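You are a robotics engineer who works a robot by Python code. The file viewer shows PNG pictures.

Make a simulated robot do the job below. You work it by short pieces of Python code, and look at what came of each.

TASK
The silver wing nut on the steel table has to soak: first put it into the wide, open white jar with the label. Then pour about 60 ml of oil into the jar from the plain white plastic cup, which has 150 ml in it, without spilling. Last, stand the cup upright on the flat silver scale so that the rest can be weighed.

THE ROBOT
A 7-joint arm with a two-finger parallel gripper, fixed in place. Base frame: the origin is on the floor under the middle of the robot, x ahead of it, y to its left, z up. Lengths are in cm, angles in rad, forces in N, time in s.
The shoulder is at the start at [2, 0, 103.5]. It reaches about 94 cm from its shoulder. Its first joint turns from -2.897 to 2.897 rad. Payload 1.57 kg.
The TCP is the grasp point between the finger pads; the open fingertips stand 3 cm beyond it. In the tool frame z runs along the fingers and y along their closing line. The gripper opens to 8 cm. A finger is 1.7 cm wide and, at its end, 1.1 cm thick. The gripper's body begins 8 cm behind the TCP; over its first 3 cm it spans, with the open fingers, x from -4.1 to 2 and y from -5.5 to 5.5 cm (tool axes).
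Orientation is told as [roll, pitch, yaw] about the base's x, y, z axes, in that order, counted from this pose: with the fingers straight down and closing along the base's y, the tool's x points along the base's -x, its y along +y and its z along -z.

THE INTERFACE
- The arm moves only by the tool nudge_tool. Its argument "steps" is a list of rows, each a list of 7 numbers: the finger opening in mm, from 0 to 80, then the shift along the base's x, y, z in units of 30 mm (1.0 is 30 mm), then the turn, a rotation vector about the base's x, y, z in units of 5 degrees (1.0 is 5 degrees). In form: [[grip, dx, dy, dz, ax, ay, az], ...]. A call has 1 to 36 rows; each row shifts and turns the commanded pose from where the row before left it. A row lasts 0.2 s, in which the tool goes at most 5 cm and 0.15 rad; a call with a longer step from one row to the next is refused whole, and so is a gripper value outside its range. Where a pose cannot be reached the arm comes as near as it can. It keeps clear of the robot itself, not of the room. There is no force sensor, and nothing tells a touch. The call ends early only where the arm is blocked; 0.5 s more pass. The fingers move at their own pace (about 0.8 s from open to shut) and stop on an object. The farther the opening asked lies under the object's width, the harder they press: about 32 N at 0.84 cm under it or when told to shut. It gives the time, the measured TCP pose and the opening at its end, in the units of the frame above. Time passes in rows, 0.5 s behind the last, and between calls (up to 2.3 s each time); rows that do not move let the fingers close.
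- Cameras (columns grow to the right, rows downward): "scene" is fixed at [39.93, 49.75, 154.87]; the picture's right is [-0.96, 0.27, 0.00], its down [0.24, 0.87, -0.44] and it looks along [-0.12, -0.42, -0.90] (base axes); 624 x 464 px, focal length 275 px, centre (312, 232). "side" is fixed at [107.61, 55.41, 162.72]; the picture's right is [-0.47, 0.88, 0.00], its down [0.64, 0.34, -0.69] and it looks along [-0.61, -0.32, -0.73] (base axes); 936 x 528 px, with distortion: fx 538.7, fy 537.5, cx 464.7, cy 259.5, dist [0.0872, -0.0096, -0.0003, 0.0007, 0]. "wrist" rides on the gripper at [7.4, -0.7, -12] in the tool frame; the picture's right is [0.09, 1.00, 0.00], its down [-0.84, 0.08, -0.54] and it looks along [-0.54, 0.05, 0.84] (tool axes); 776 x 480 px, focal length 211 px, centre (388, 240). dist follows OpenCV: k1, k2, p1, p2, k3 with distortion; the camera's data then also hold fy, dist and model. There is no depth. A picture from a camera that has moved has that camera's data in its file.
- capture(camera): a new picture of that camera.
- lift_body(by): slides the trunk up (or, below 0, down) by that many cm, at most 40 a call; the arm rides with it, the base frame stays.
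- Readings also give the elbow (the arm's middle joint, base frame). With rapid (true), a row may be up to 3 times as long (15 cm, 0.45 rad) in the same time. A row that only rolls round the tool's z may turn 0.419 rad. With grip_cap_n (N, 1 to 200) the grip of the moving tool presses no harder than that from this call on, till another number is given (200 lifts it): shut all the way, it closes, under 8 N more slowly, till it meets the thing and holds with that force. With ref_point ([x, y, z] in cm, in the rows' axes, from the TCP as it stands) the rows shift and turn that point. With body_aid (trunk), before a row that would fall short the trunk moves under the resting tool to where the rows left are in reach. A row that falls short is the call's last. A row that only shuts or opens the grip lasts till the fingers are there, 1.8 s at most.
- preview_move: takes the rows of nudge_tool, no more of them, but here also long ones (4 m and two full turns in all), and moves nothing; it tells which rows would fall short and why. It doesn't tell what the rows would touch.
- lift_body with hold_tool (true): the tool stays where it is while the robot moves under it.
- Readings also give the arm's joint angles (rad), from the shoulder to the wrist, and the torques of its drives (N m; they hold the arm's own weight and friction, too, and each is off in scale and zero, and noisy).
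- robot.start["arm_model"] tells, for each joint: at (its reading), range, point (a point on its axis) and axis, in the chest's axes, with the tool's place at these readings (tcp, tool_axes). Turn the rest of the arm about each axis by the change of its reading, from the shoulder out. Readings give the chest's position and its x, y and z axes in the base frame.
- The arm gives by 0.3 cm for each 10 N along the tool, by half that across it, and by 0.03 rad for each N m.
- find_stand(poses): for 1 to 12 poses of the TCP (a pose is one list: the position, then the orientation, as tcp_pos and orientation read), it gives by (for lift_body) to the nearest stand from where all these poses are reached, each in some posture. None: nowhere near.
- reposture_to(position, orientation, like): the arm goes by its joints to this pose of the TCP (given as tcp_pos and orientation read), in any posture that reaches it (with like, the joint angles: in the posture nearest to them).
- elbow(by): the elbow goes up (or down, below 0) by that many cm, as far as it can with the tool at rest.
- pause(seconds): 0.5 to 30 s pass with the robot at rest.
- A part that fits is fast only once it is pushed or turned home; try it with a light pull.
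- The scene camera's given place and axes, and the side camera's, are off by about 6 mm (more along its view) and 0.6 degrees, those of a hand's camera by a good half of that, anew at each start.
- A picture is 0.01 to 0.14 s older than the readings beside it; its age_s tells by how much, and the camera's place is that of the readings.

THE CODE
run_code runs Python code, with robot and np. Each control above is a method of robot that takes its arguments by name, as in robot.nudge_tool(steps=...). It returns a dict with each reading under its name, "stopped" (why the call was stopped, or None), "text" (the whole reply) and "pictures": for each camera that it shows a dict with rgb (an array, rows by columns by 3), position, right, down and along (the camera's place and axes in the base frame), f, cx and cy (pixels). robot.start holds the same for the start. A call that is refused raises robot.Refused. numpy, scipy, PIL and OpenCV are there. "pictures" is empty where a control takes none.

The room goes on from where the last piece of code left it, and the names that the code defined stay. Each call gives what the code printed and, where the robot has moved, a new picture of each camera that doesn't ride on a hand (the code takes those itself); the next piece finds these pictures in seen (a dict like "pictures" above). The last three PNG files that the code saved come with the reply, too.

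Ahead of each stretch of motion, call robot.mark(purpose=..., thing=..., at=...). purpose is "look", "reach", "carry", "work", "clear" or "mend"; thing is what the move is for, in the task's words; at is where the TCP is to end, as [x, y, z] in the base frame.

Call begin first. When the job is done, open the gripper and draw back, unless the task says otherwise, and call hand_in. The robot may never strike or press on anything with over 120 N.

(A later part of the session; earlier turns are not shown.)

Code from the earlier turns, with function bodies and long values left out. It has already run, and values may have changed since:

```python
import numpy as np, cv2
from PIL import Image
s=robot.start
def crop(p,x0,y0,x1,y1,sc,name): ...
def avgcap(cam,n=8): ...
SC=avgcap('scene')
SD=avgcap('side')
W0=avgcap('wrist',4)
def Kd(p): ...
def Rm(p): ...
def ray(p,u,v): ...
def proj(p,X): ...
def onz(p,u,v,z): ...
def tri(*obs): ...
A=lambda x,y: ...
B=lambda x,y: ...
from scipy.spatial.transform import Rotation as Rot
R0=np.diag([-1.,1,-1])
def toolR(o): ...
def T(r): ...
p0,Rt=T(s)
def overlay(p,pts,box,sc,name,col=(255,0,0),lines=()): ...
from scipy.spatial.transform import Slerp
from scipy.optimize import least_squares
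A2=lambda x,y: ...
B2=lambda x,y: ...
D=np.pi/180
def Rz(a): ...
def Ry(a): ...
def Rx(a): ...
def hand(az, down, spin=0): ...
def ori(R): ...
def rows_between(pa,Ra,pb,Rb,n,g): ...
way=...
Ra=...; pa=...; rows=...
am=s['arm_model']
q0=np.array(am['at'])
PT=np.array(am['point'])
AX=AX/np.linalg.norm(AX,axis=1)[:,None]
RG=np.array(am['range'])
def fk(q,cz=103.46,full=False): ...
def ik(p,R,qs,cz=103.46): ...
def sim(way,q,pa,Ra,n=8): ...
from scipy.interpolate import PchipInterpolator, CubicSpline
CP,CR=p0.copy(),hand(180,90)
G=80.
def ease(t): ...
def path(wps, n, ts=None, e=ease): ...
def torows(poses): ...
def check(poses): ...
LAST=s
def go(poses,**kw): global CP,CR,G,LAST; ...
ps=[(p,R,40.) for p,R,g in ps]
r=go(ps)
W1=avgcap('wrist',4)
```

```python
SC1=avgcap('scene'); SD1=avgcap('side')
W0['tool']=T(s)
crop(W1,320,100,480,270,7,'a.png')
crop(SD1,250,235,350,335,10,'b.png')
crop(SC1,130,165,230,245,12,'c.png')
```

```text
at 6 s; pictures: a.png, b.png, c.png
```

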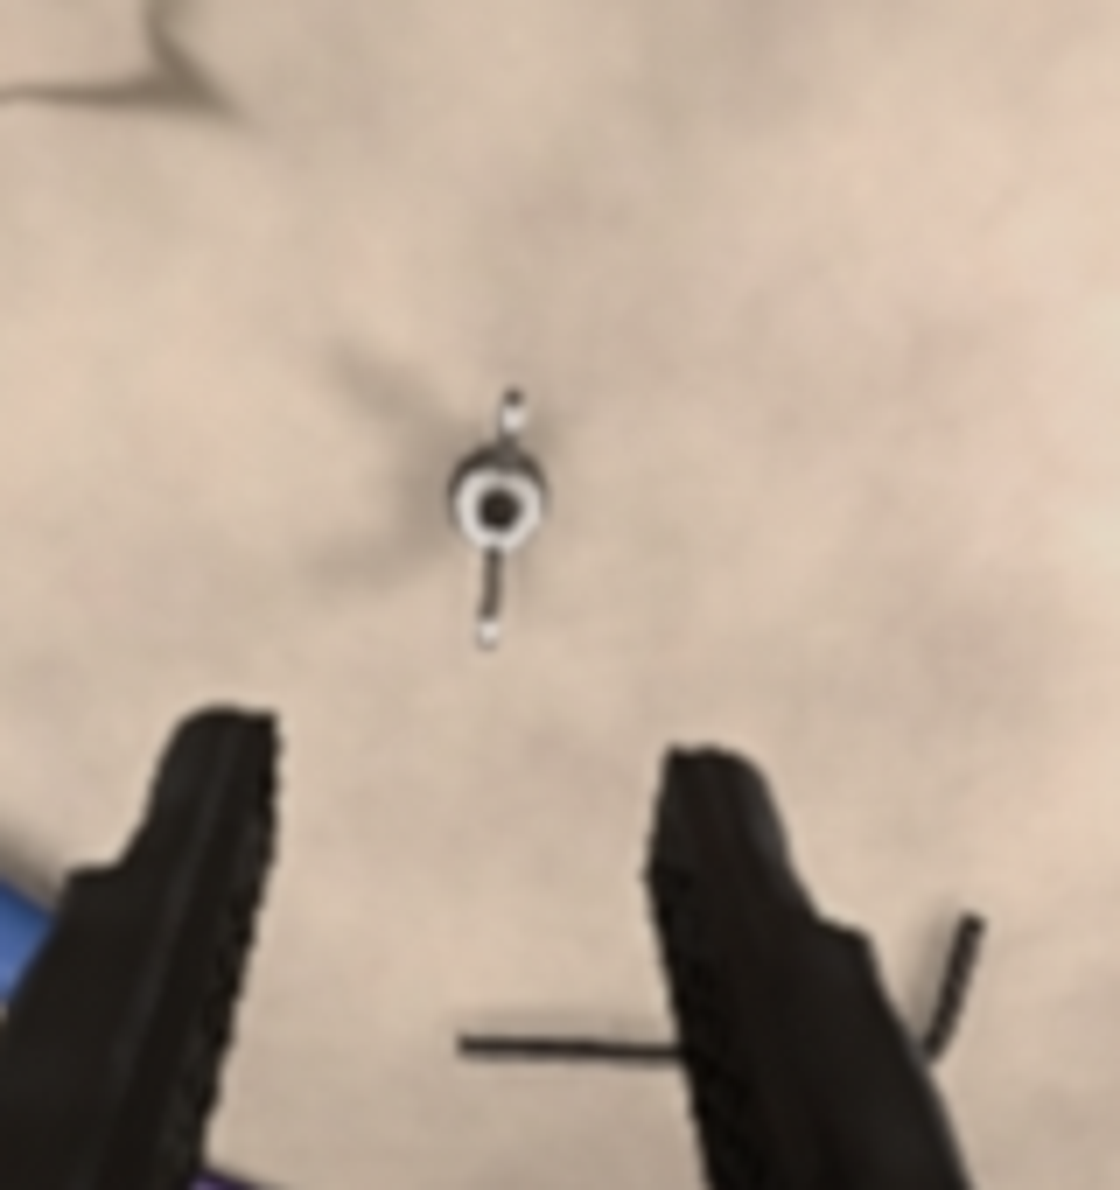

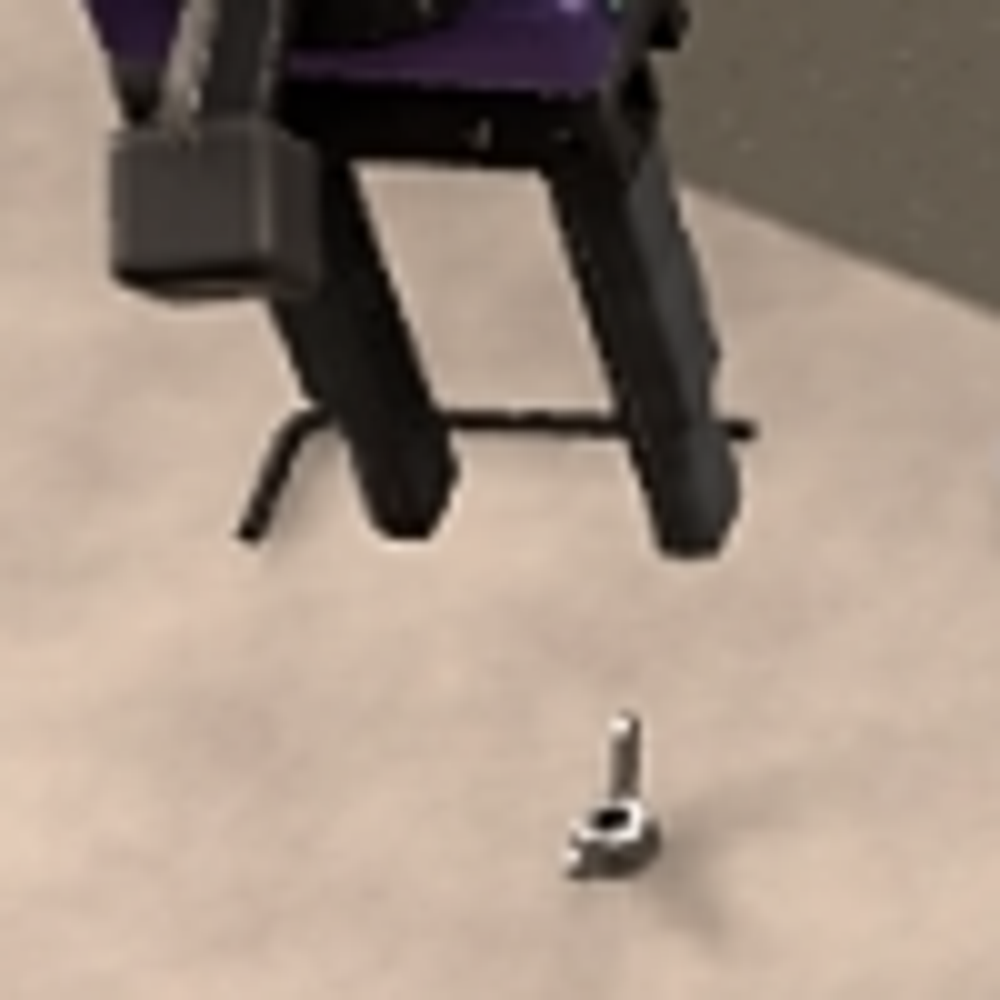

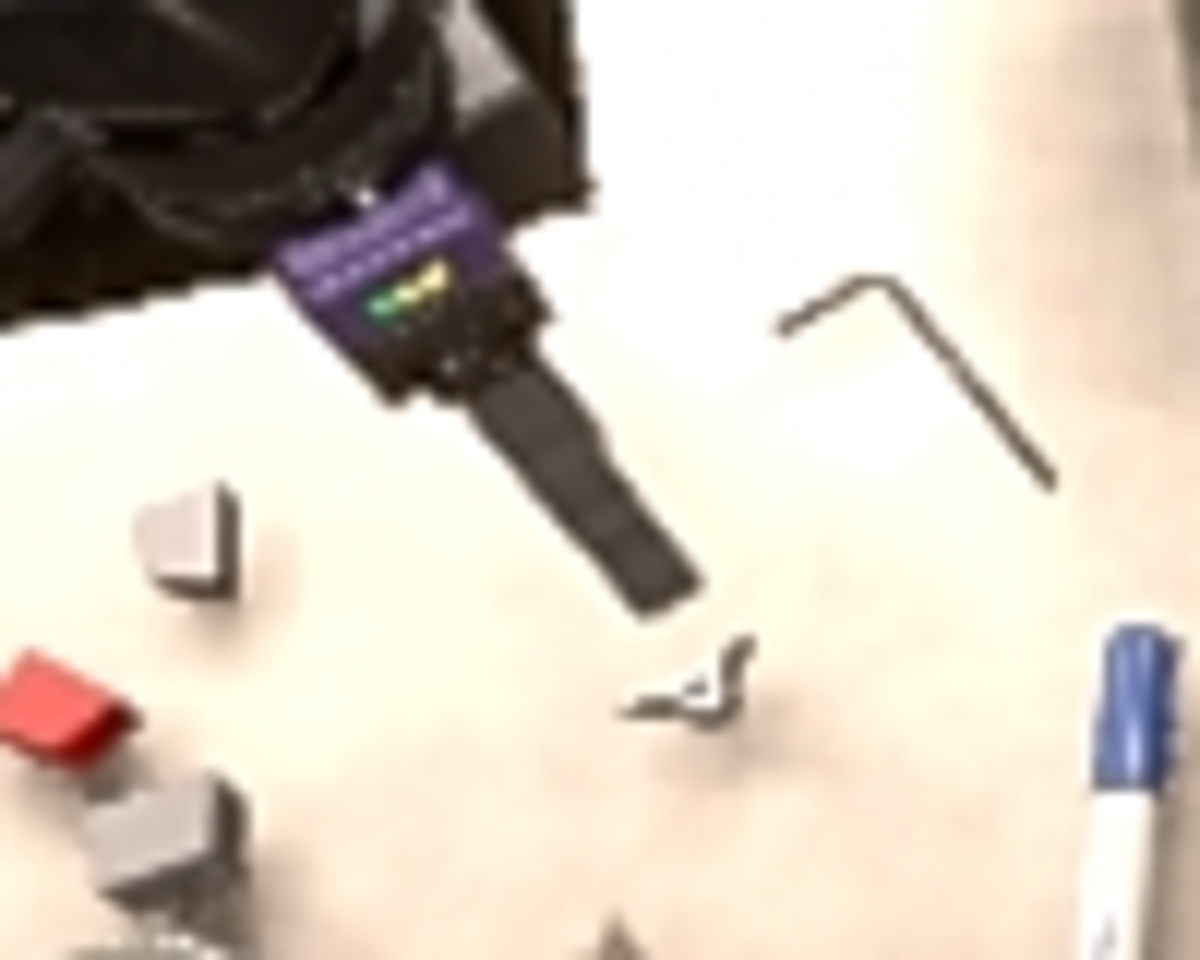

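```python
def cr(p,x0,y0,sc): return lambda x,y:(p,x0+x/sc-.5,y0+y/sc-.5)
for p,k in [(SC,'scene'),(SC1,'scene'),(SD,'side'),(SD1,'side'),(W0,'wrist'),(W1,'wrist')]: p['cam']=k
SC['tool']=SD['tool']=W0['tool'];SC1['tool']=SD1['tool']=W1['tool']
c1=cr(SC1,130,165,12);b1=cr(SD1,250,235,10);a1=cr(W1,320,100,7);w1=cr(W1,0,0,2);w0=cr(W0,280,170,5);sd0=cr(SD,590,0,9);sc0=cr(SC,400,200,8)
for b in [(128,464),(190,503),(137,531),(87,514)]:
    X=onz(*B(*b),80.6);print((proj(SC,X)+.5-[130,165])*12,(proj(W1,X)+.5)*2)
crop(W0,20,200,300,350,5,'a.png')
crop(SD,80,170,200,260,9,'b.png')
crop(SC,160,75,240,140,12,'c.png')
```

```text
[[215.65383993 443.32236646]] [[1080.90163853  252.47089758]]
[[208.0033283  544.71201301]] [[1036.8451605   210.25939814]]
[[139.65607476 535.45157923]] [[1079.01072213  179.41527732]]
[[128.62764082 472.70991427]] [[1115.84142123  199.4224383 ]]
at 6 s; pictures: a.png, b.png, c.png
```

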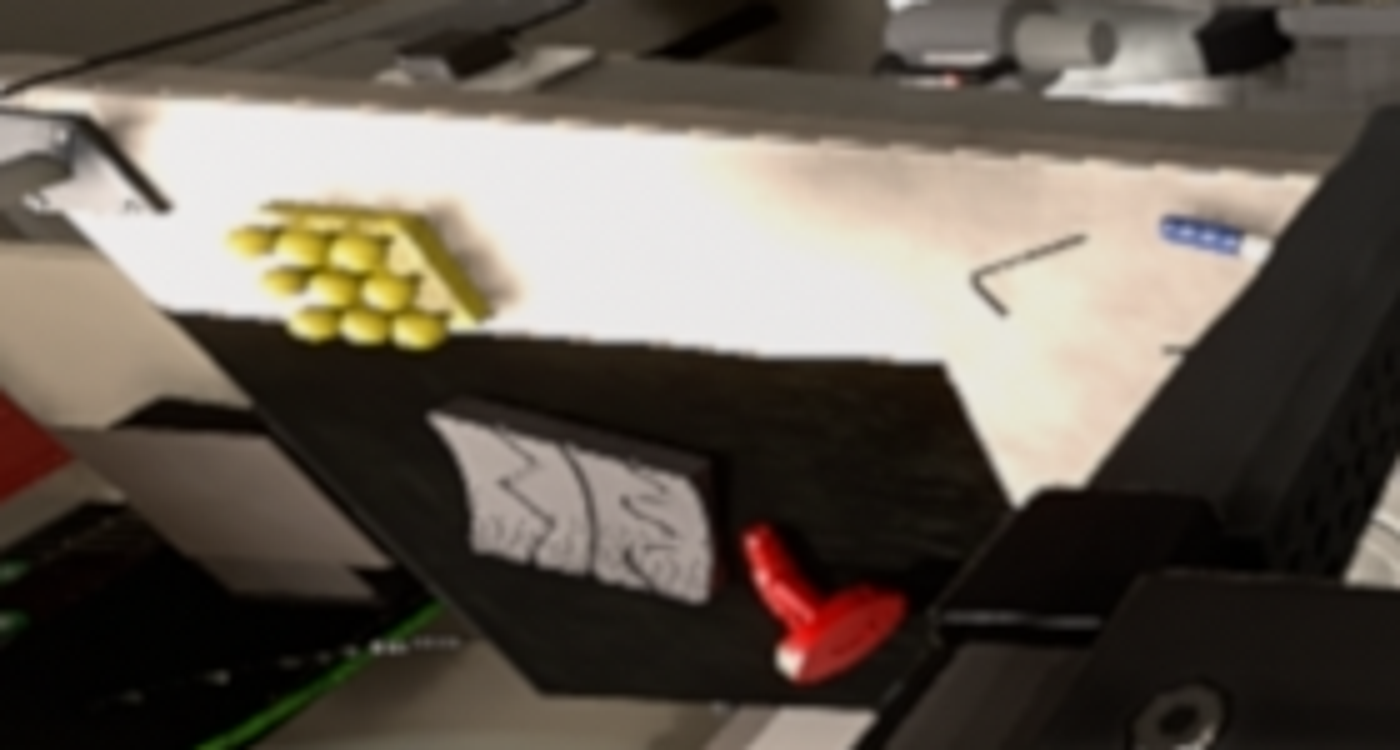

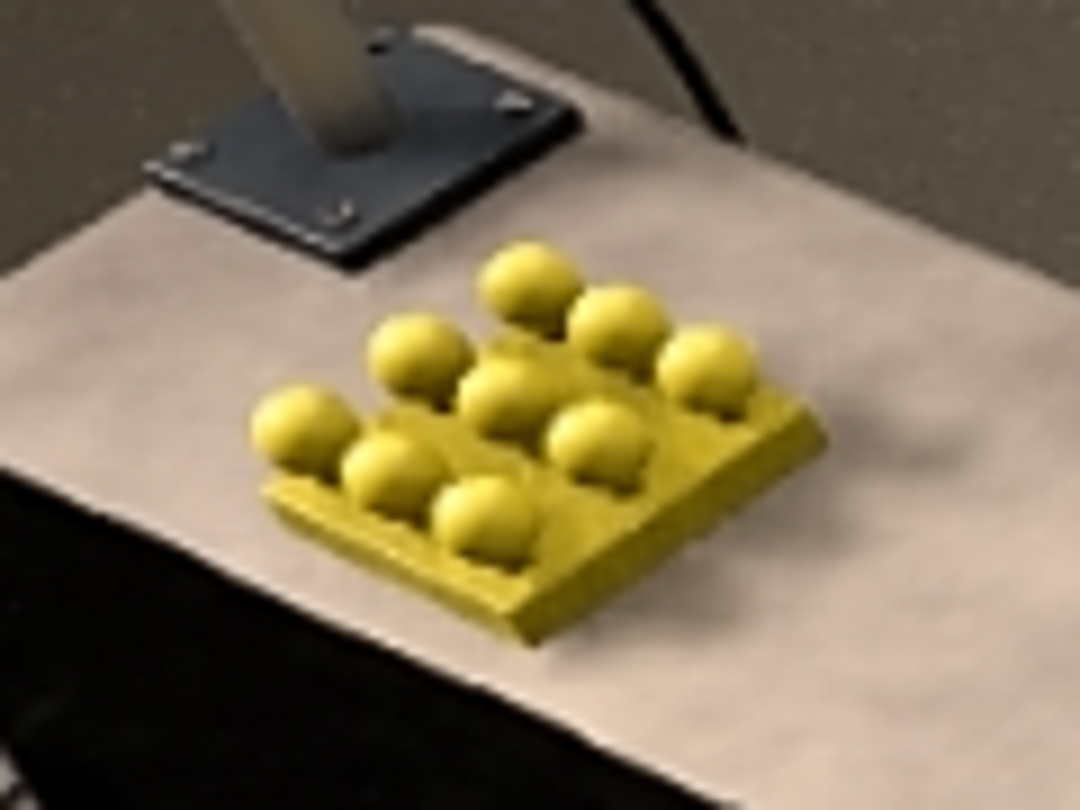

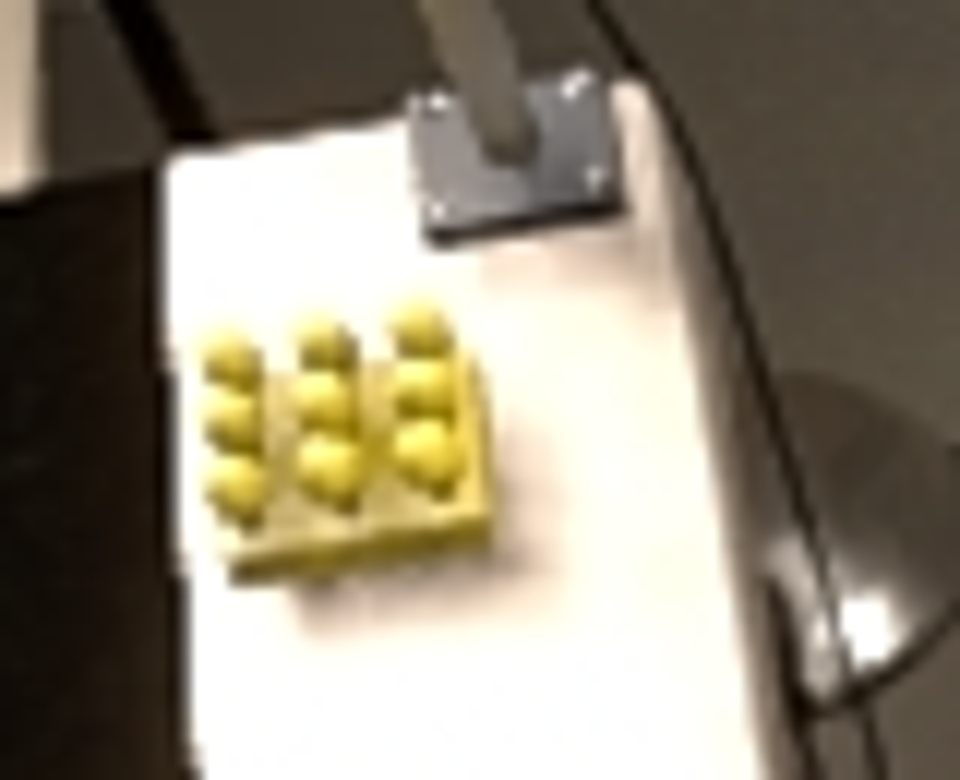

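```python
w0b=cr(W0,20,200,5);sdy=cr(SD,80,170,9);scy=cr(SC,160,75,12)
FE={
'hexlong':[c1(1055,487),b1(757,430),a1(460,1045),w0b(1087,236)],
'hexshort':[c1(777,333),b1(247,543),a1(975,915),w0b(1006,316)],
'cloth':[A(473,75),B(178,227),w1(1038,440),w0b(944,364)],
'nut':[c1(697,688),b1(611,819),a1(498,509)],
'g1':[B(128,464),c1(218,483),w1(1094,211)],
'g2':[B(190,503),c1(215,582),w1(1047,172)],
'g3':[B(137,531),c1(160,576),w1(1091,131)],
'g4':[B(87,514),c1(133,518),w1(1135,149)],
'T':[A2(223,285),B2(202,392),w0(503,578)],
'd1':[A2(302,238),B2(222,315),w0(496,550)],
'd2':[A2(477,233),B2(329,197),w0(527,480)],
'd3':[A2(470,315),B2(384,237),w0(562,487)],
'd4':[A2(292,323),B2(277,359),w0(532,560)],
'y1':[sdy(486,520),scy(238,485),w0b(420,329),w1(1226,682)],
'y2':[sdy(707,371),scy(427,452),w0b(355,251),w1(1268,702)],
'y3':[sdy(304,429),scy(231,358),w0b(313,323),w1(1302,642)],
'y4':[sdy(530,286),scy(420,328),w0b(251,241),w1(1347,667)],
}
# points on the tool: (observation, y)
TP=[(a1(275,714),1,-2),(a1(670,748),1,2),(w0(260,148),1,-4),(w0(808,194),1,4),(b1(430,538),1,2),(b1(662,555),1,-2),(sd0(182,574),-1,-4),(sd0(642,677),-1,4),(c1(645,620),1,-2.7),(c1(703,585),-1,-2.7),(sc0(238,715),1,4.3),(sc0(262,766),-1,4.3)]
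CAL={k:np.zeros(6) for k in('scene','side','wrist')}
def fix(p,cal=None):
    c=(cal or CAL)[p['cam']];R=Rm(p);U,_,Vt=np.linalg.svd(R);R=U@Vt
    q=dict(p);q['position']=np.array(p['position'])+R.T@c[:3]
    R2=Rot.from_rotvec(c[3:]*D).as_matrix()@R;q['right'],q['down'],q['along']=R2;return q
def BA(FE,TP,extra=None):
    names=list(FE);X0=np.array([tri(*[(fix(p),u,v) for p,u,v in FE[n]])[0] for n in names])
    def un(x): return {k:x[6*i:6*i+6] for i,k in enumerate(('scene','side','wrist'))},x[18:20],x[20:].reshape(-1,3)
    def f(x,verbose=False):
        cal,(xt,zt),X=un(x);res=[];cache={}
        def F(p):
            if id(p) not in cache: cache[id(p)]=fix(p,cal)
            return cache[id(p)]
        for n,Xi in zip(names,X):
            e=[(proj(F(p),Xi)[0]-[u,v]) for p,u,v in FE[n]];res+=list(np.ravel(e)/.5)
            if verbose: print(n,np.round(Xi,2),np.round(e,1).tolist())
        for (p,u,v),sx,y in TP:
            e=proj(F(p),p['tool'][0]+p['tool'][1]@[sx*xt,y,zt])[0]-[u,v];res+=list(e/.8)
            if verbose: print('tp',p['cam'],np.round(e,1))
        for k,sg in(('scene',1),('side',1),('wrist',.55)): res+=list(cal[k]/(sg*np.array([.45,.45,.8,.45,.45,.45])))
        res+=[(xt-.8)/.1,(zt-3)/.05]
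        if extra: res+=extra(dict(zip(names,X)))
        return np.array(res)
    r=least_squares(f,np.r_[CAL['scene'],CAL['side'],CAL['wrist'],.8,3,X0.ravel()],loss='soft_l1');f(r.x,True)
    cal,t,X=un(r.x);print({k:np.round(v,2) for k,v in cal.items()},t)
    C=np.linalg.inv(r.jac.T@r.jac);sd=np.sqrt(np.diag(C));print('sd nut',sd[20:].reshape(-1,3)[names.index('nut')])
    return cal,dict(zip(names,X))
cal,PX=BA(FE,TP)
```

```text
hexlong [57.39 -3.71 79.66] [[0.2, 0.1], [-0.2, 0.5], [-0.2, 0.1], [-0.7, 0.1]]
hexshort [ 64.37 -10.71  79.64] [[-0.1, 0.2], [0.2, -0.1], [0.1, -0.0], [-0.1, -0.1]]
cloth [ 69.09 -16.3   79.65] [[0.3, 0.1], [0.2, -0.3], [0.2, -0.2], [0.0, -0.0]]
nut [66.9   0.59 80.52] [[-0.0, 0.1], [-0.1, 0.0], [-0.0, 0.0]]
g1 [78.65 -8.84 80.73] [[0.1, 0.0], [0.2, 0.1], [0.1, -0.0]]
g2 [78.77 -6.01 80.42] [[-0.2, -0.1], [0.6, -0.1], [-0.1, -0.1]]
g3 [80.55 -6.51 80.59] [[0.3, 0.2], [-0.9, 0.0], [0.1, 0.1]]
g4 [80.92 -8.47 80.84] [[-0.1, -0.0], [-0.3, -0.4], [-0.2, -0.0]]
T [68.31 42.72 81.63] [[0.0, -0.1], [-0.1, 0.0], [0.5, 0.1]]
d1 [65.56 42.09 81.67] [[0.0, 0.5], [-0.6, -0.2], [0.6, -0.2]]
d2 [59.65 43.49 81.41] [[0.4, 0.4], [-0.3, -0.0], [-0.1, 0.2]]
d3 [60.19 45.8  81.44] [[0.3, -0.3], [0.2, 0.2], [-0.2, 0.6]]
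d4 [66.15 44.45 81.78] [[-0.4, -0.4], [0.2, 0.0], [0.1, -0.2]]
y1 [ 66.03 -45.22  82.33] [[2.6, -0.8], [0.5, 0.2], [-0.1, -0.5], [34.6, -20.0]]
y2 [ 61.29 -42.78  85.3 ] [[-0.4, -4.1], [-5.1, -1.5], [0.1, 9.7], [-8.1, -0.3]]
y3 [ 65.3  -55.31  78.51] [[0.2, 4.7], [5.6, 1.0], [-0.0, -10.5], [1.9, 0.5]]
y4 [ 60.4  -51.9   81.82] [[-1.1, 1.5], [-0.3, -0.1], [0.0, 0.2], [-40.9, 13.8]]
tp wrist [ 1.1 -1. ]
tp wrist [-1.4 -1.5]
tp wrist [1.2 2.7]
tp wrist [-0.8  2.2]
tp side [0.4 0.2]
tp side [-0.6  0.1]
tp side [ 1.  -0.1]
tp side [-0.1 -0.3]
tp scene [-1.5 -0.1]
tp scene [-1.4 -0.1]
tp scene [10.  1.]
tp scene [-3.7 -2.4]
{'scene': array([-0.17, -0.63, -0.79, -0.02,  0.23,  0.49]), 'side': array([-0.28,  0.08, -0.62,  0.33, -0.14,  0.26]), 'wrist': array([ 0.09,  0.04,  0.67,  0.1 , -0.22, -0.29])} [0.76438194 3.00158306]
sd nut [0.09933838 0.09143569 0.23818014]
at 6 s; pictures: none, as the robot has not moved
```

```python
def avgcap(cam,n=6):
    rs=[robot.capture(camera=cam) for _ in range(n)];ps=[r['pictures'][cam] for r in rs]
    p=dict(ps[-1]); p['rgb']=np.clip(np.mean([q['rgb'].astype(float) for q in ps],0)+.5,0,255).astype(np.uint8);p['cam']=cam
    if 'tcp_pos' in rs[-1]: p['tool']=T(rs[-1])
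    return p
rr=robot.capture(camera='wrist');print(rr['text']);print(rr.keys())
pw=rr['pictures']['wrist'];print(pw['position'],W1['position'])
# tool pose from the wrist camera's own data
CAMt=Rt.T@(W0['position']-p0);CAMR=Rm(W0)@Rt;print(CAMt)
def toolfromcam(p):
    U,_,Vt=np.linalg.svd(CAMR.T@Rm(p));R=(U@Vt).T;return p['position']-R@CAMt,R
tp=toolfromcam(W1);print(tp[0],W1['tool'][0],Rot.from_matrix(tp[1]@CR.T).as_rotvec()/D)
```

```text
taken
dict_keys(['stopped', 'text', 'taken', 'pictures'])
[ 72.29   4.04 103.54] [ 72.29   4.04 103.54]
[  7.54203623  -0.74       -12.03246398]
[65.68405906  0.45453741 91.46870751] [65.89  0.58 91.38] [ 0.1497271  -0.25411219 -0.09614536]
at 6 s; pictures: none, as the robot has not moved
```

```python
CAMt=np.array([7.4,-.71,-12.04])
for grp,Wk in(((SC,SD,W0),W0),((SC1,SD1,W1),W1)):
    t=toolfromcam(Wk);print(t[0],Wk['tool'][0])
    for p in grp: p['tool']=t
FE['y1'][3]=w1(1302,642);FE['y2'][3]=w1(1226,682);FE['y3'][3]=w1(1347,667);FE['y4'][3]=w1(1268,702)
TP.pop(10)
def flat(X): return [(X['hexlong'][2]-X['hexshort'][2])/.05,(X['d1'][2]-X['d3'][2])/.05,(X['d2'][2]-X['d4'][2])/.05,(X['T'][2]-X['d2'][2])/.08,(X['y1'][2]-X['y4'][2])/.1]
cal,PX=BA(FE,TP,flat);CAL=cal
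```

```text
[ 22.2579563   40.77       123.22260602] [ 22.4   40.8  123.23]
[65.80325325  0.53746939 91.46191671] [65.89  0.58 91.38]
hexlong [57.45 -3.67 79.79] [[0.2, 0.2], [-0.4, 0.7], [-0.3, 0.2], [-0.8, 0.2]]
hexshort [ 64.42 -10.61  79.79] [[-0.1, 0.3], [0.1, 0.0], [0.1, 0.1], [-0.1, -0.1]]
cloth [ 69.13 -16.13  79.82] [[0.4, 0.2], [0.2, -0.2], [0.3, -0.1], [0.1, -0.1]]
nut [66.9   0.62 80.63] [[0.0, 0.1], [-0.2, 0.0], [-0.1, 0.0]]
g1 [78.63 -8.74 80.82] [[0.2, 0.0], [0.3, 0.1], [0.1, -0.0]]
g2 [78.74 -5.93 80.51] [[-0.2, -0.1], [0.7, -0.2], [-0.1, -0.1]]
g3 [80.52 -6.42 80.67] [[0.4, 0.2], [-0.8, -0.0], [0.1, 0.1]]
g4 [80.88 -8.37 80.92] [[-0.0, 0.0], [-0.2, -0.5], [-0.1, -0.0]]
T [68.2  42.67 81.63] [[0.1, 0.1], [-0.2, -0.0], [0.2, -0.0]]
d1 [65.45 42.01 81.59] [[0.2, 0.6], [-0.8, -0.0], [0.3, -0.5]]
d2 [59.59 43.46 81.63] [[0.1, 0.9], [-0.1, -0.4], [-0.2, 0.6]]
d3 [60.12 45.74 81.58] [[0.1, 0.0], [0.2, -0.1], [-0.4, 0.9]]
d4 [66.02 44.39 81.64] [[-0.0, -0.2], [0.1, 0.3], [-0.1, -0.7]]
y1 [ 66.43 -45.34  82.39] [[0.3, 0.0], [-0.0, 0.1], [-0.0, -0.2], [0.3, 0.1]]
y2 [ 60.41 -45.39  82.35] [[-0.1, -0.0], [0.6, -0.0], [0.3, -0.1], [0.2, 0.1]]
y3 [ 66.39 -51.27  82.64] [[-0.2, -0.2], [-0.4, -0.5], [0.3, 0.1], [-0.2, 0.0]]
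y4 [ 60.36 -51.26  82.43] [[-0.1, 0.3], [0.1, -0.3], [-0.3, 0.5], [-0.3, -0.1]]
tp wrist [ 1.  -0.1]
tp wrist [-1.3 -0.3]
tp wrist [0.7 0. ]
tp wrist [-0.6 -0. ]
tp side [ 0.3 -0.2]
tp side [-0.7 -0.3]
tp side [ 1.5 -0.1]
tp side [ 0.3 -0.3]
tp scene [-1.1 -0.3]
tp scene [-0.8 -0.4]
tp scene [-1.4 -1.6]
{'scene': array([-0.43, -0.6 , -0.71, -0.19,  0.13,  0.75]), 'side': array([-0.25,  0.15, -0.52,  0.25, -0.12,  0.33]), 'wrist': array([ 0.1 ,  0.08,  0.68,  0.03, -0.2 , -0.09])} [0.78260396 3.00152039]
sd nut [0.08712981 0.07988929 0.22245335]
at 6 s; pictures: none, as the robot has not moved
```

```python
W1f=fix(W1)
a=onz(W1f,*a1(514,398)[1:],81.4);b=onz(W1f,*a1(487,640)[1:],81.4);print(a,b,np.arctan2(*(a-b)[1::-1])/D,np.linalg.norm(onz(W1f,*a1(449,495)[1:],79.8)-onz(W1f,*a1(549,500)[1:],79.8)))
robot.mark(purpose='reach',thing='silver wing nut',at=[66.95,.65,83.05])
ps=path([((66.9,.64,86.5),hand(23,90),32),((66.98,.66,83.05),hand(23,90),32)],10)
r=go(ps)
W2=avgcap('wrist',4);SD2=avgcap('side');SC2=avgcap('scene')
crop(W2,320,140,460,260,8,'a.png');crop(SD2,270,270,350,340,12,'b.png');crop(SC2,160,190,215,240,16,'c.png')
```

```text
[68.50742787  1.2555289  81.4       ] [ 6.52859927e+01 -5.90781170e-02  8.14000000e+01] 22.19944631305736 1.5412539330787698
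t 8.8 stopped None tcp [66.77  0.8  83.13] err [-0.21  0.14  0.08] [ 0.1  -0.08 -0.05] w 3.19 
 q [-0.295, 1.091, -0.592, 1.063, 0.578, 1.138, 2.47] chest [0.03, -0.03, 103.49] tau [-1.07, -22.52, -2.08, -4.92, -0.01, -0.11, -0.21]
at 9 s; pictures: scene, side, a.png, b.png, c.png
```

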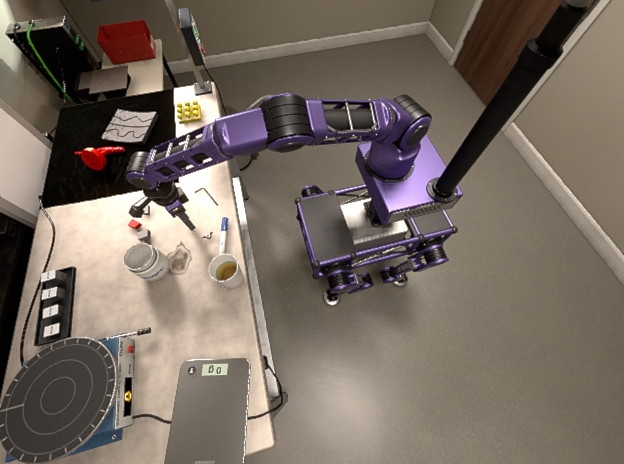

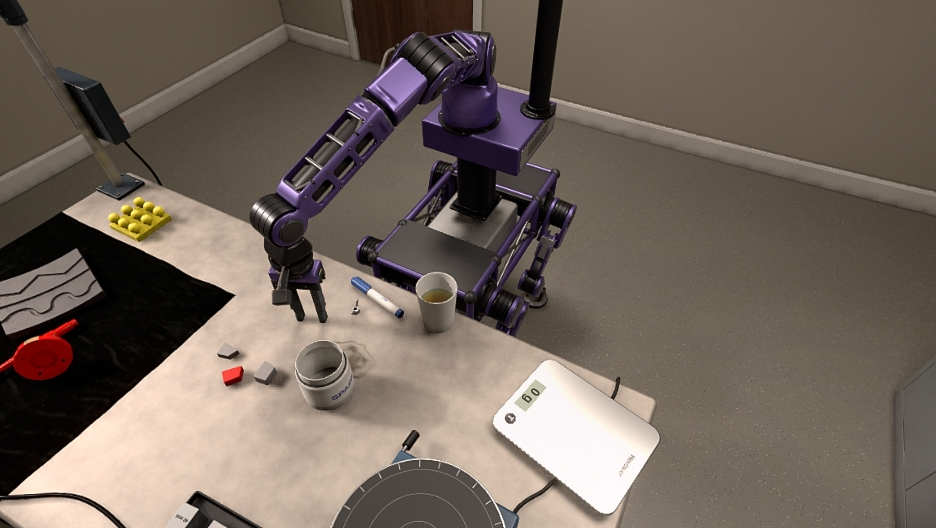

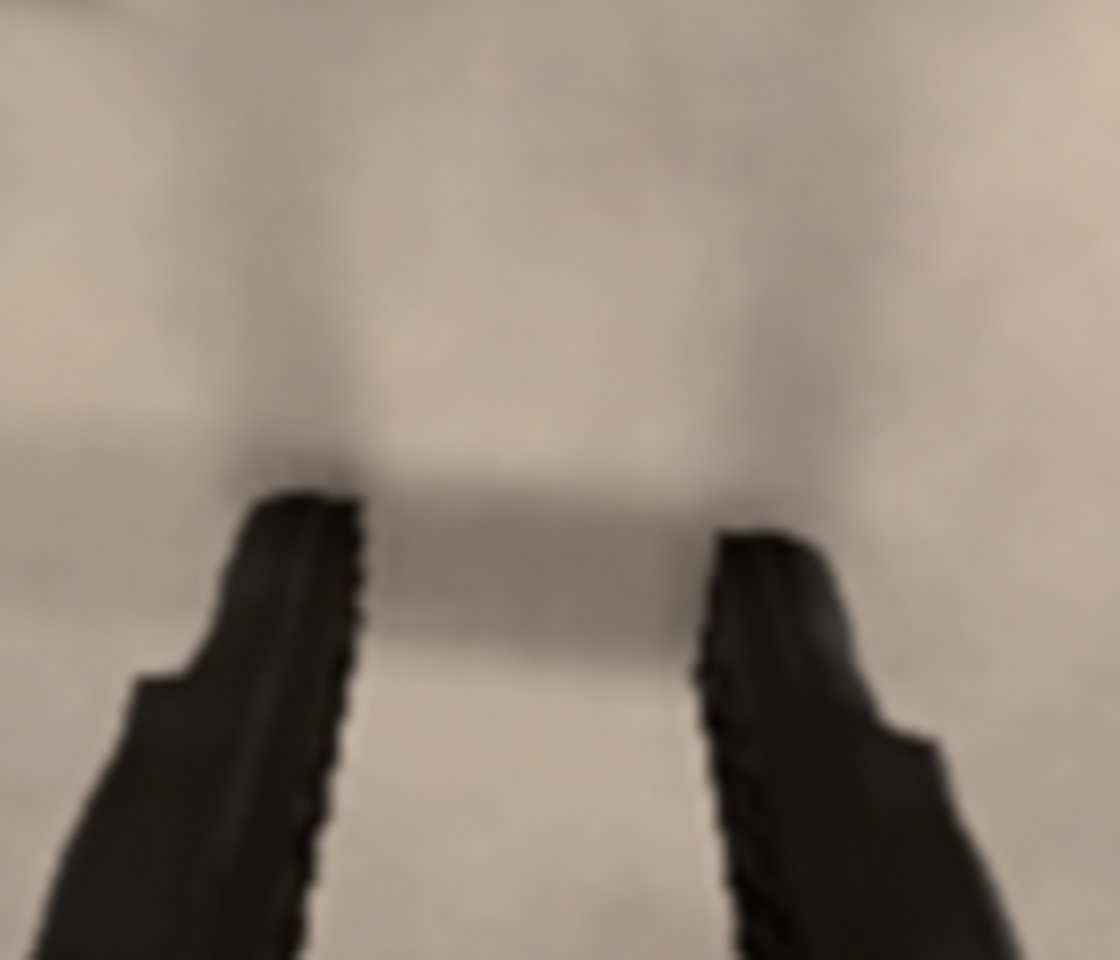

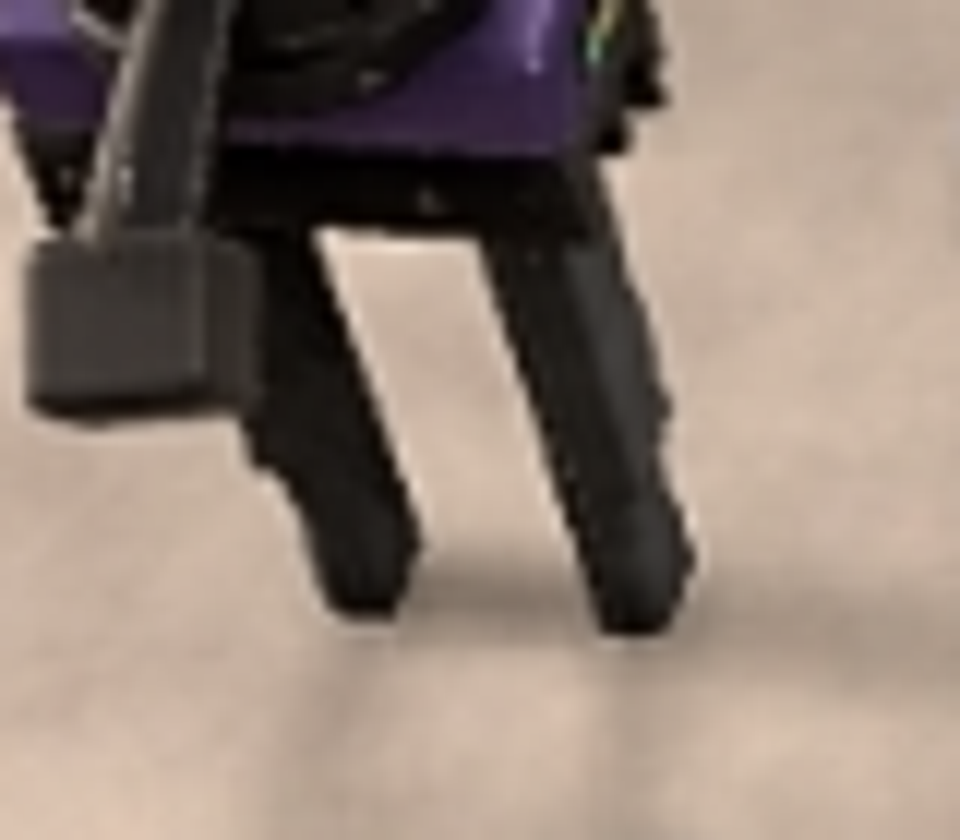

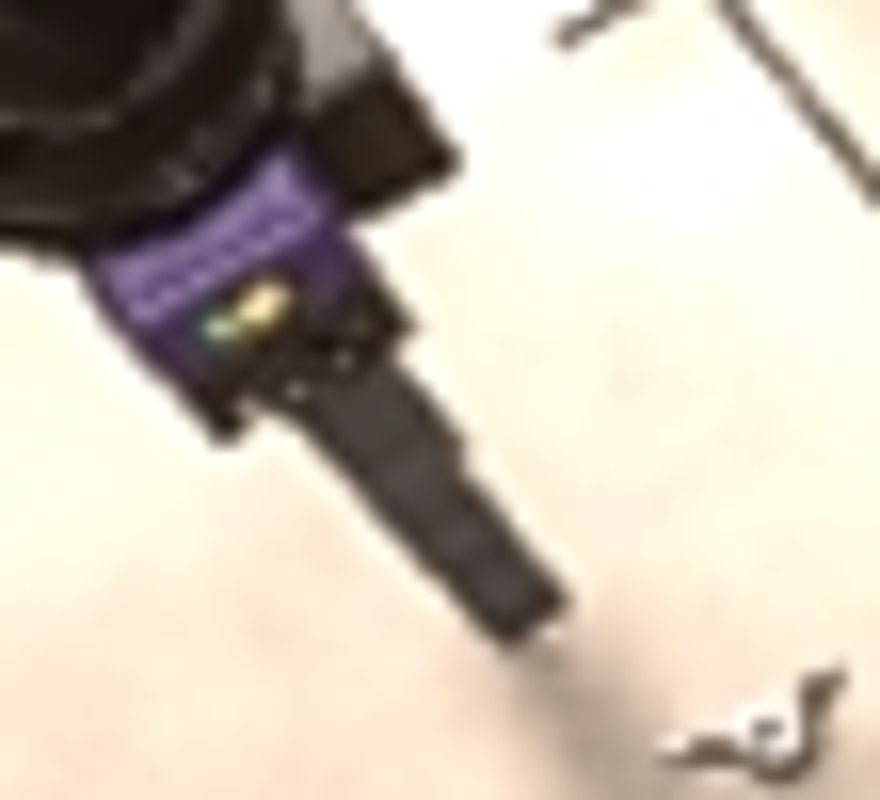

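```python
Image.fromarray(W2['rgb']).resize((1552,960),Image.BICUBIC).save('w.png')
crop(SD2,330,270,410,330,14,'b.png')
d=np.abs(SD2['rgb'].astype(int)-SD1['rgb']).max(2);Image.fromarray(np.clip(d*4,0,255).astype(np.uint8)).save('c.png')
```

```text
at 9 s; pictures: w.png, b.png, c.png
```

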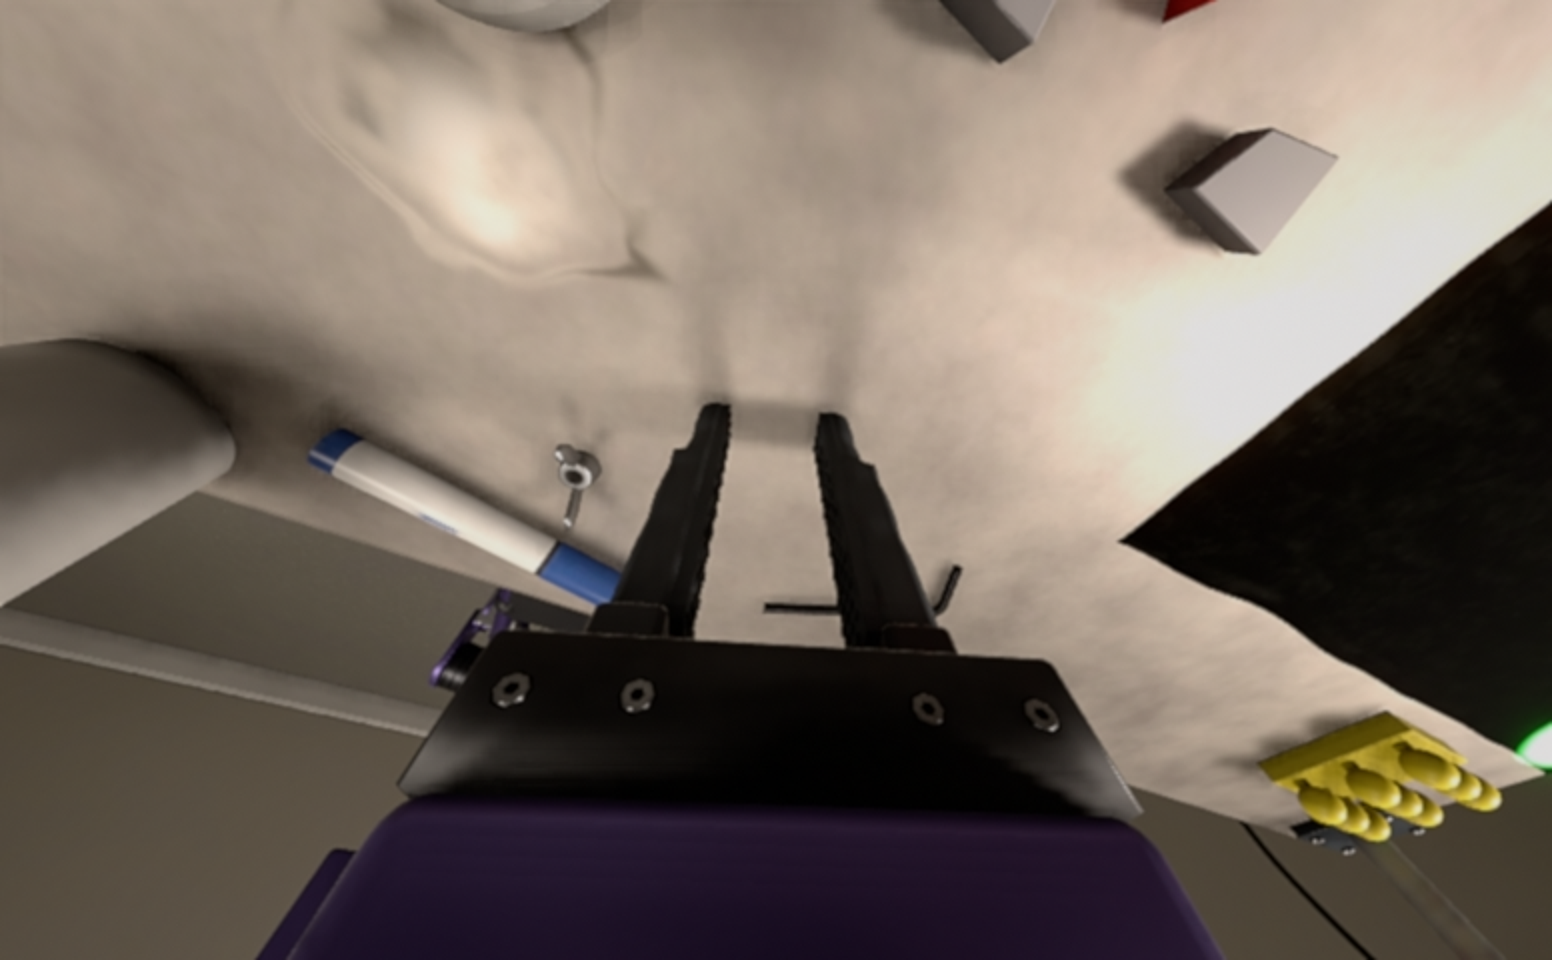

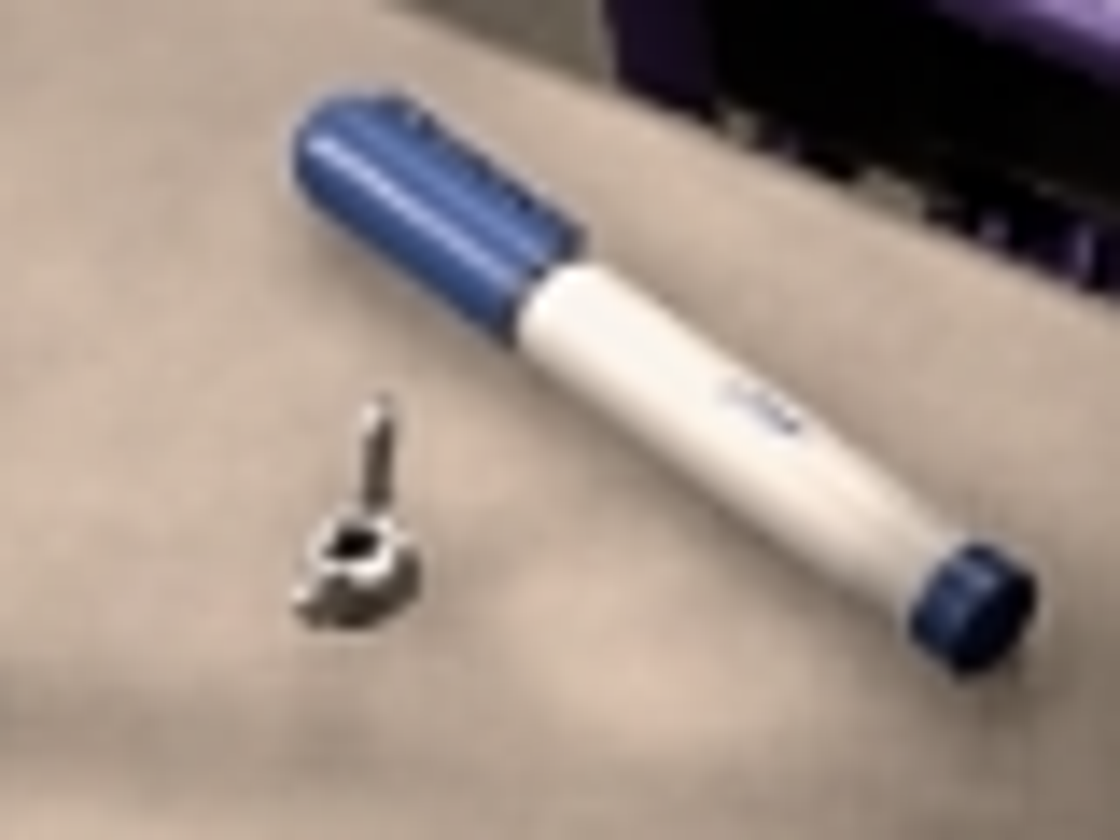

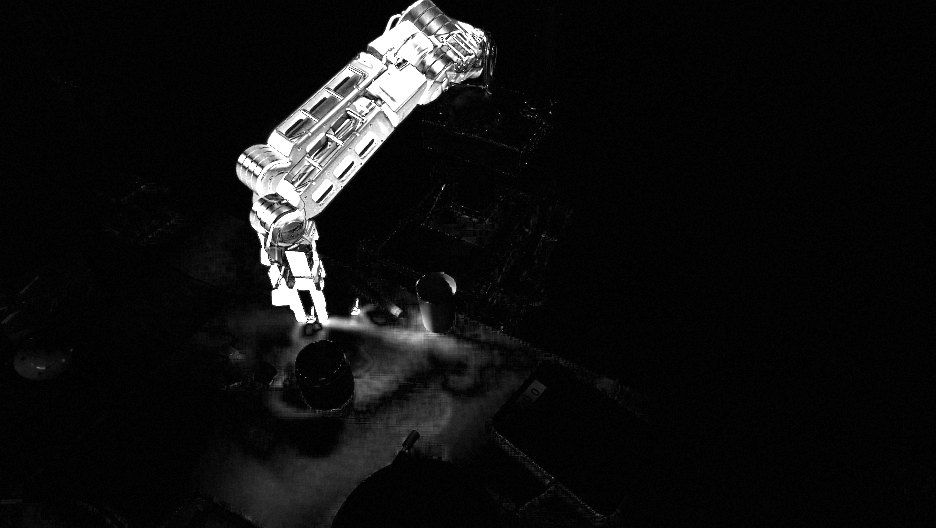

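```python
t=toolfromcam(W2)
for p in (W2,SD2,SC2): p['tool']=t
print(t[0])
w2=cr(W2,0,0,2);a2=cr(W2,320,140,8);b2=cr(SD2,270,270,12);b2n=cr(SD2,330,270,14);c2=cr(SC2,160,190,16)
FE['hexlong'].append(w2(764,607));FE['hexshort'].append(w2(957,566));FE['cloth'].append(w2(1118,541))
FE['g1'].append(w2(1259,253));FE['g2'].append(w2(1195,188));FE['g3'].append(w2(1273,129));FE['g4'].append(w2(1337,157))
FE['y1'].append(w2(1430,768));FE['y2'].append(w2(1322,804))
FE['nut2']=[w2(574,476),b2n(352,543),c2(768,728)]
FE['wing2']=[w2(568,524),b2n(380,405),c2(832,676)]
FE['wing1']=[w2(561,451),b2n(303,602),c2(672,745)]
TP+=[(b2(397,617),1,1.6),(b2(600,633),1,-1.6),(c2(512,648),1,-2.3),(c2(570,605),-1,-2.3),(a2(360,500),1,-1.6),(a2(718,534),1,1.6)]
cal,PX=BA(FE,TP,flat);CAL=cal
v=PX['wing1']-PX['wing2'];print(np.arctan2(v[1],v[0])/D)
print('marker',onz(fix(SD2),*b2n(330,130)[1:],80.4),onz(fix(SD2),*b2n(980,610)[1:],80.4))
```

```text
[66.69350543  0.63866183 83.15341773]
hexlong [57.52 -3.66 80.09] [[0.1, 0.1], [-0.7, 0.5], [-0.1, 0.5], [-1.0, 0.2], [-0.2, -0.2]]
hexshort [ 64.42 -10.5   80.1 ] [[-0.2, 0.4], [0.3, -0.0], [-0.1, 0.4], [0.1, -0.2], [0.4, -0.2]]
cloth [ 69.08 -16.04  80.04] [[0.5, 0.4], [0.5, -0.1], [-0.0, 0.2], [0.4, -0.5], [0.6, -0.1]]
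nut [66.93  0.64 80.87] [[-0.0, 0.2], [-0.3, 0.1], [-0.1, 0.1]]
g1 [78.52 -8.71 81.14] [[0.4, -0.5], [0.5, -0.0], [0.7, 0.9], [-0.1, -0.9]]
g2 [78.66 -5.84 80.94] [[0.0, -0.7], [0.6, -0.3], [0.8, -0.4], [-0.3, -0.0]]
g3 [80.42 -6.47 80.86] [[0.5, -0.0], [-0.5, -0.1], [0.5, 1.3], [-0.2, -0.3]]
g4 [80.81 -8.43 80.99] [[0.0, 0.3], [0.3, -0.4], [-0.2, 1.0], [0.1, -0.3]]
T [68.3  42.61 81.91] [[-0.1, 0.1], [-0.1, -0.0], [0.1, -0.3]]
d1 [65.55 41.96 81.85] [[0.1, 0.7], [-0.7, -0.0], [0.2, -0.7]]
d2 [59.71 43.4  81.9 ] [[-0.0, 0.9], [-0.0, -0.5], [-0.4, 0.5]]
d3 [60.24 45.68 81.84] [[0.0, 0.0], [0.2, -0.1], [-0.6, 0.7]]
d4 [66.12 44.32 81.91] [[-0.1, -0.2], [0.2, 0.2], [-0.2, -0.9]]
y1 [ 66.43 -45.17  82.74] [[0.2, 0.0], [-0.3, 0.1], [0.1, -0.0], [0.9, 0.3], [-0.3, -0.0]]
y2 [ 60.4 -45.2  82.7] [[-0.0, -0.0], [0.4, -0.0], [0.3, 0.0], [0.2, 0.3], [-0.1, -0.1]]
y3 [ 66.34 -51.14  82.93] [[-0.2, -0.1], [-0.5, -0.5], [0.3, 0.0], [-0.3, 0.1]]
y4 [ 60.33 -51.06  82.77] [[-0.1, 0.3], [-0.1, -0.3], [-0.4, 0.6], [-0.4, -0.1]]
nut2 [61.42  6.68 80.71] [[-0.0, 0.1], [-0.3, 0.3], [0.2, 0.2]]
wing2 [59.83  6.17 81.63] [[-0.1, 0.0], [-0.2, 0.4], [0.3, -0.6]]
wing1 [62.97  7.17 81.56] [[-0.0, 0.1], [-0.2, -0.0], [0.1, 0.5]]
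tp wrist [1.1 0.2]
tp wrist [-1.5 -0.2]
tp wrist [0.9 0.3]
tp wrist [-1.  0.]
tp side [0.4 0.5]
tp side [-0.6  0.4]
tp side [ 1.5 -0.1]
tp side [ 0.4 -0.4]
tp scene [-0.7  0. ]
tp scene [-0.4 -0. ]
tp scene [-0.8 -2. ]
tp side [-0.3 -0.2]
tp side [-0.4 -0.4]
tp scene [-1.1 -0.5]
tp scene [-0.1 -0.6]
tp wrist [0.8 0.1]
tp wrist [-0.8 -0.6]
{'scene': array([-0.56, -0.59, -0.8 , -0.21,  0.1 ,  0.64]), 'side': array([-0.26,  0.16, -0.42,  0.2 , -0.1 ,  0.23]), 'wrist': array([ 0.11, -0.01,  0.59,  0.35, -0.19, -0.18])} [0.78666431 2.99913435]
sd nut [0.07936183 0.07778061 0.21153487]
17.667532323450036
marker [55.15409923  1.71235223 80.4       ] [58.06107038 14.72458381 80.4       ]
at 9 s; pictures: none, as the robot has not moved
```

```python
N=np.array([61.52,6.68,83.05]);Rn=hand(18,90)
robot.mark(purpose='mend',thing='silver wing nut',at=list(N))
ps=path([((66.5,1.2,86.0),hand(22.5,90),34),((64.2,3.7,87.0),hand(20.5,90),34),((61.6,6.6,86.0),Rn,34),(N,Rn,34)],14)
for p,R,g in ps: print(np.round(p,2))
r=go([(p,R,32.) for p,R,g in ps])
W3=avgcap('wrist',4);SD3=avgcap('side');SC3=avgcap('scene')
crop(W3,320,140,460,260,8,'a.png');crop(SD3,315,265,395,335,12,'b.png')
```

```text
[66.98  0.66 83.27]
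[66.95  0.7  83.89]
[66.84  0.82 84.8 ]
[66.62  1.07 85.73]
[66.17  1.56 86.34]
[65.17  2.64 86.83]
[64.07  3.85 87.  ]
[62.85  5.2  86.78]
[61.85  6.32 86.34]
[61.58  6.62 85.79]
[61.54  6.66 84.86]
[61.52  6.68 83.92]
[61.52  6.68 83.27]
[61.52  6.68 83.05]
t 12.0 stopped None tcp [61.39  6.7  82.94] err [-0.13  0.02 -0.11] [ 0.18 -0.    0.2 ] w 3.19 
 q [-0.473, 0.96, -0.606, 1.358, 0.588, 1.005, 2.574] chest [0.03, -0.03, 103.49] tau [-1.47, -21.18, -2.73, -4.98, 0.04, 0.01, -0.16]
at 12 s; pictures: scene, side, a.png, b.png
```

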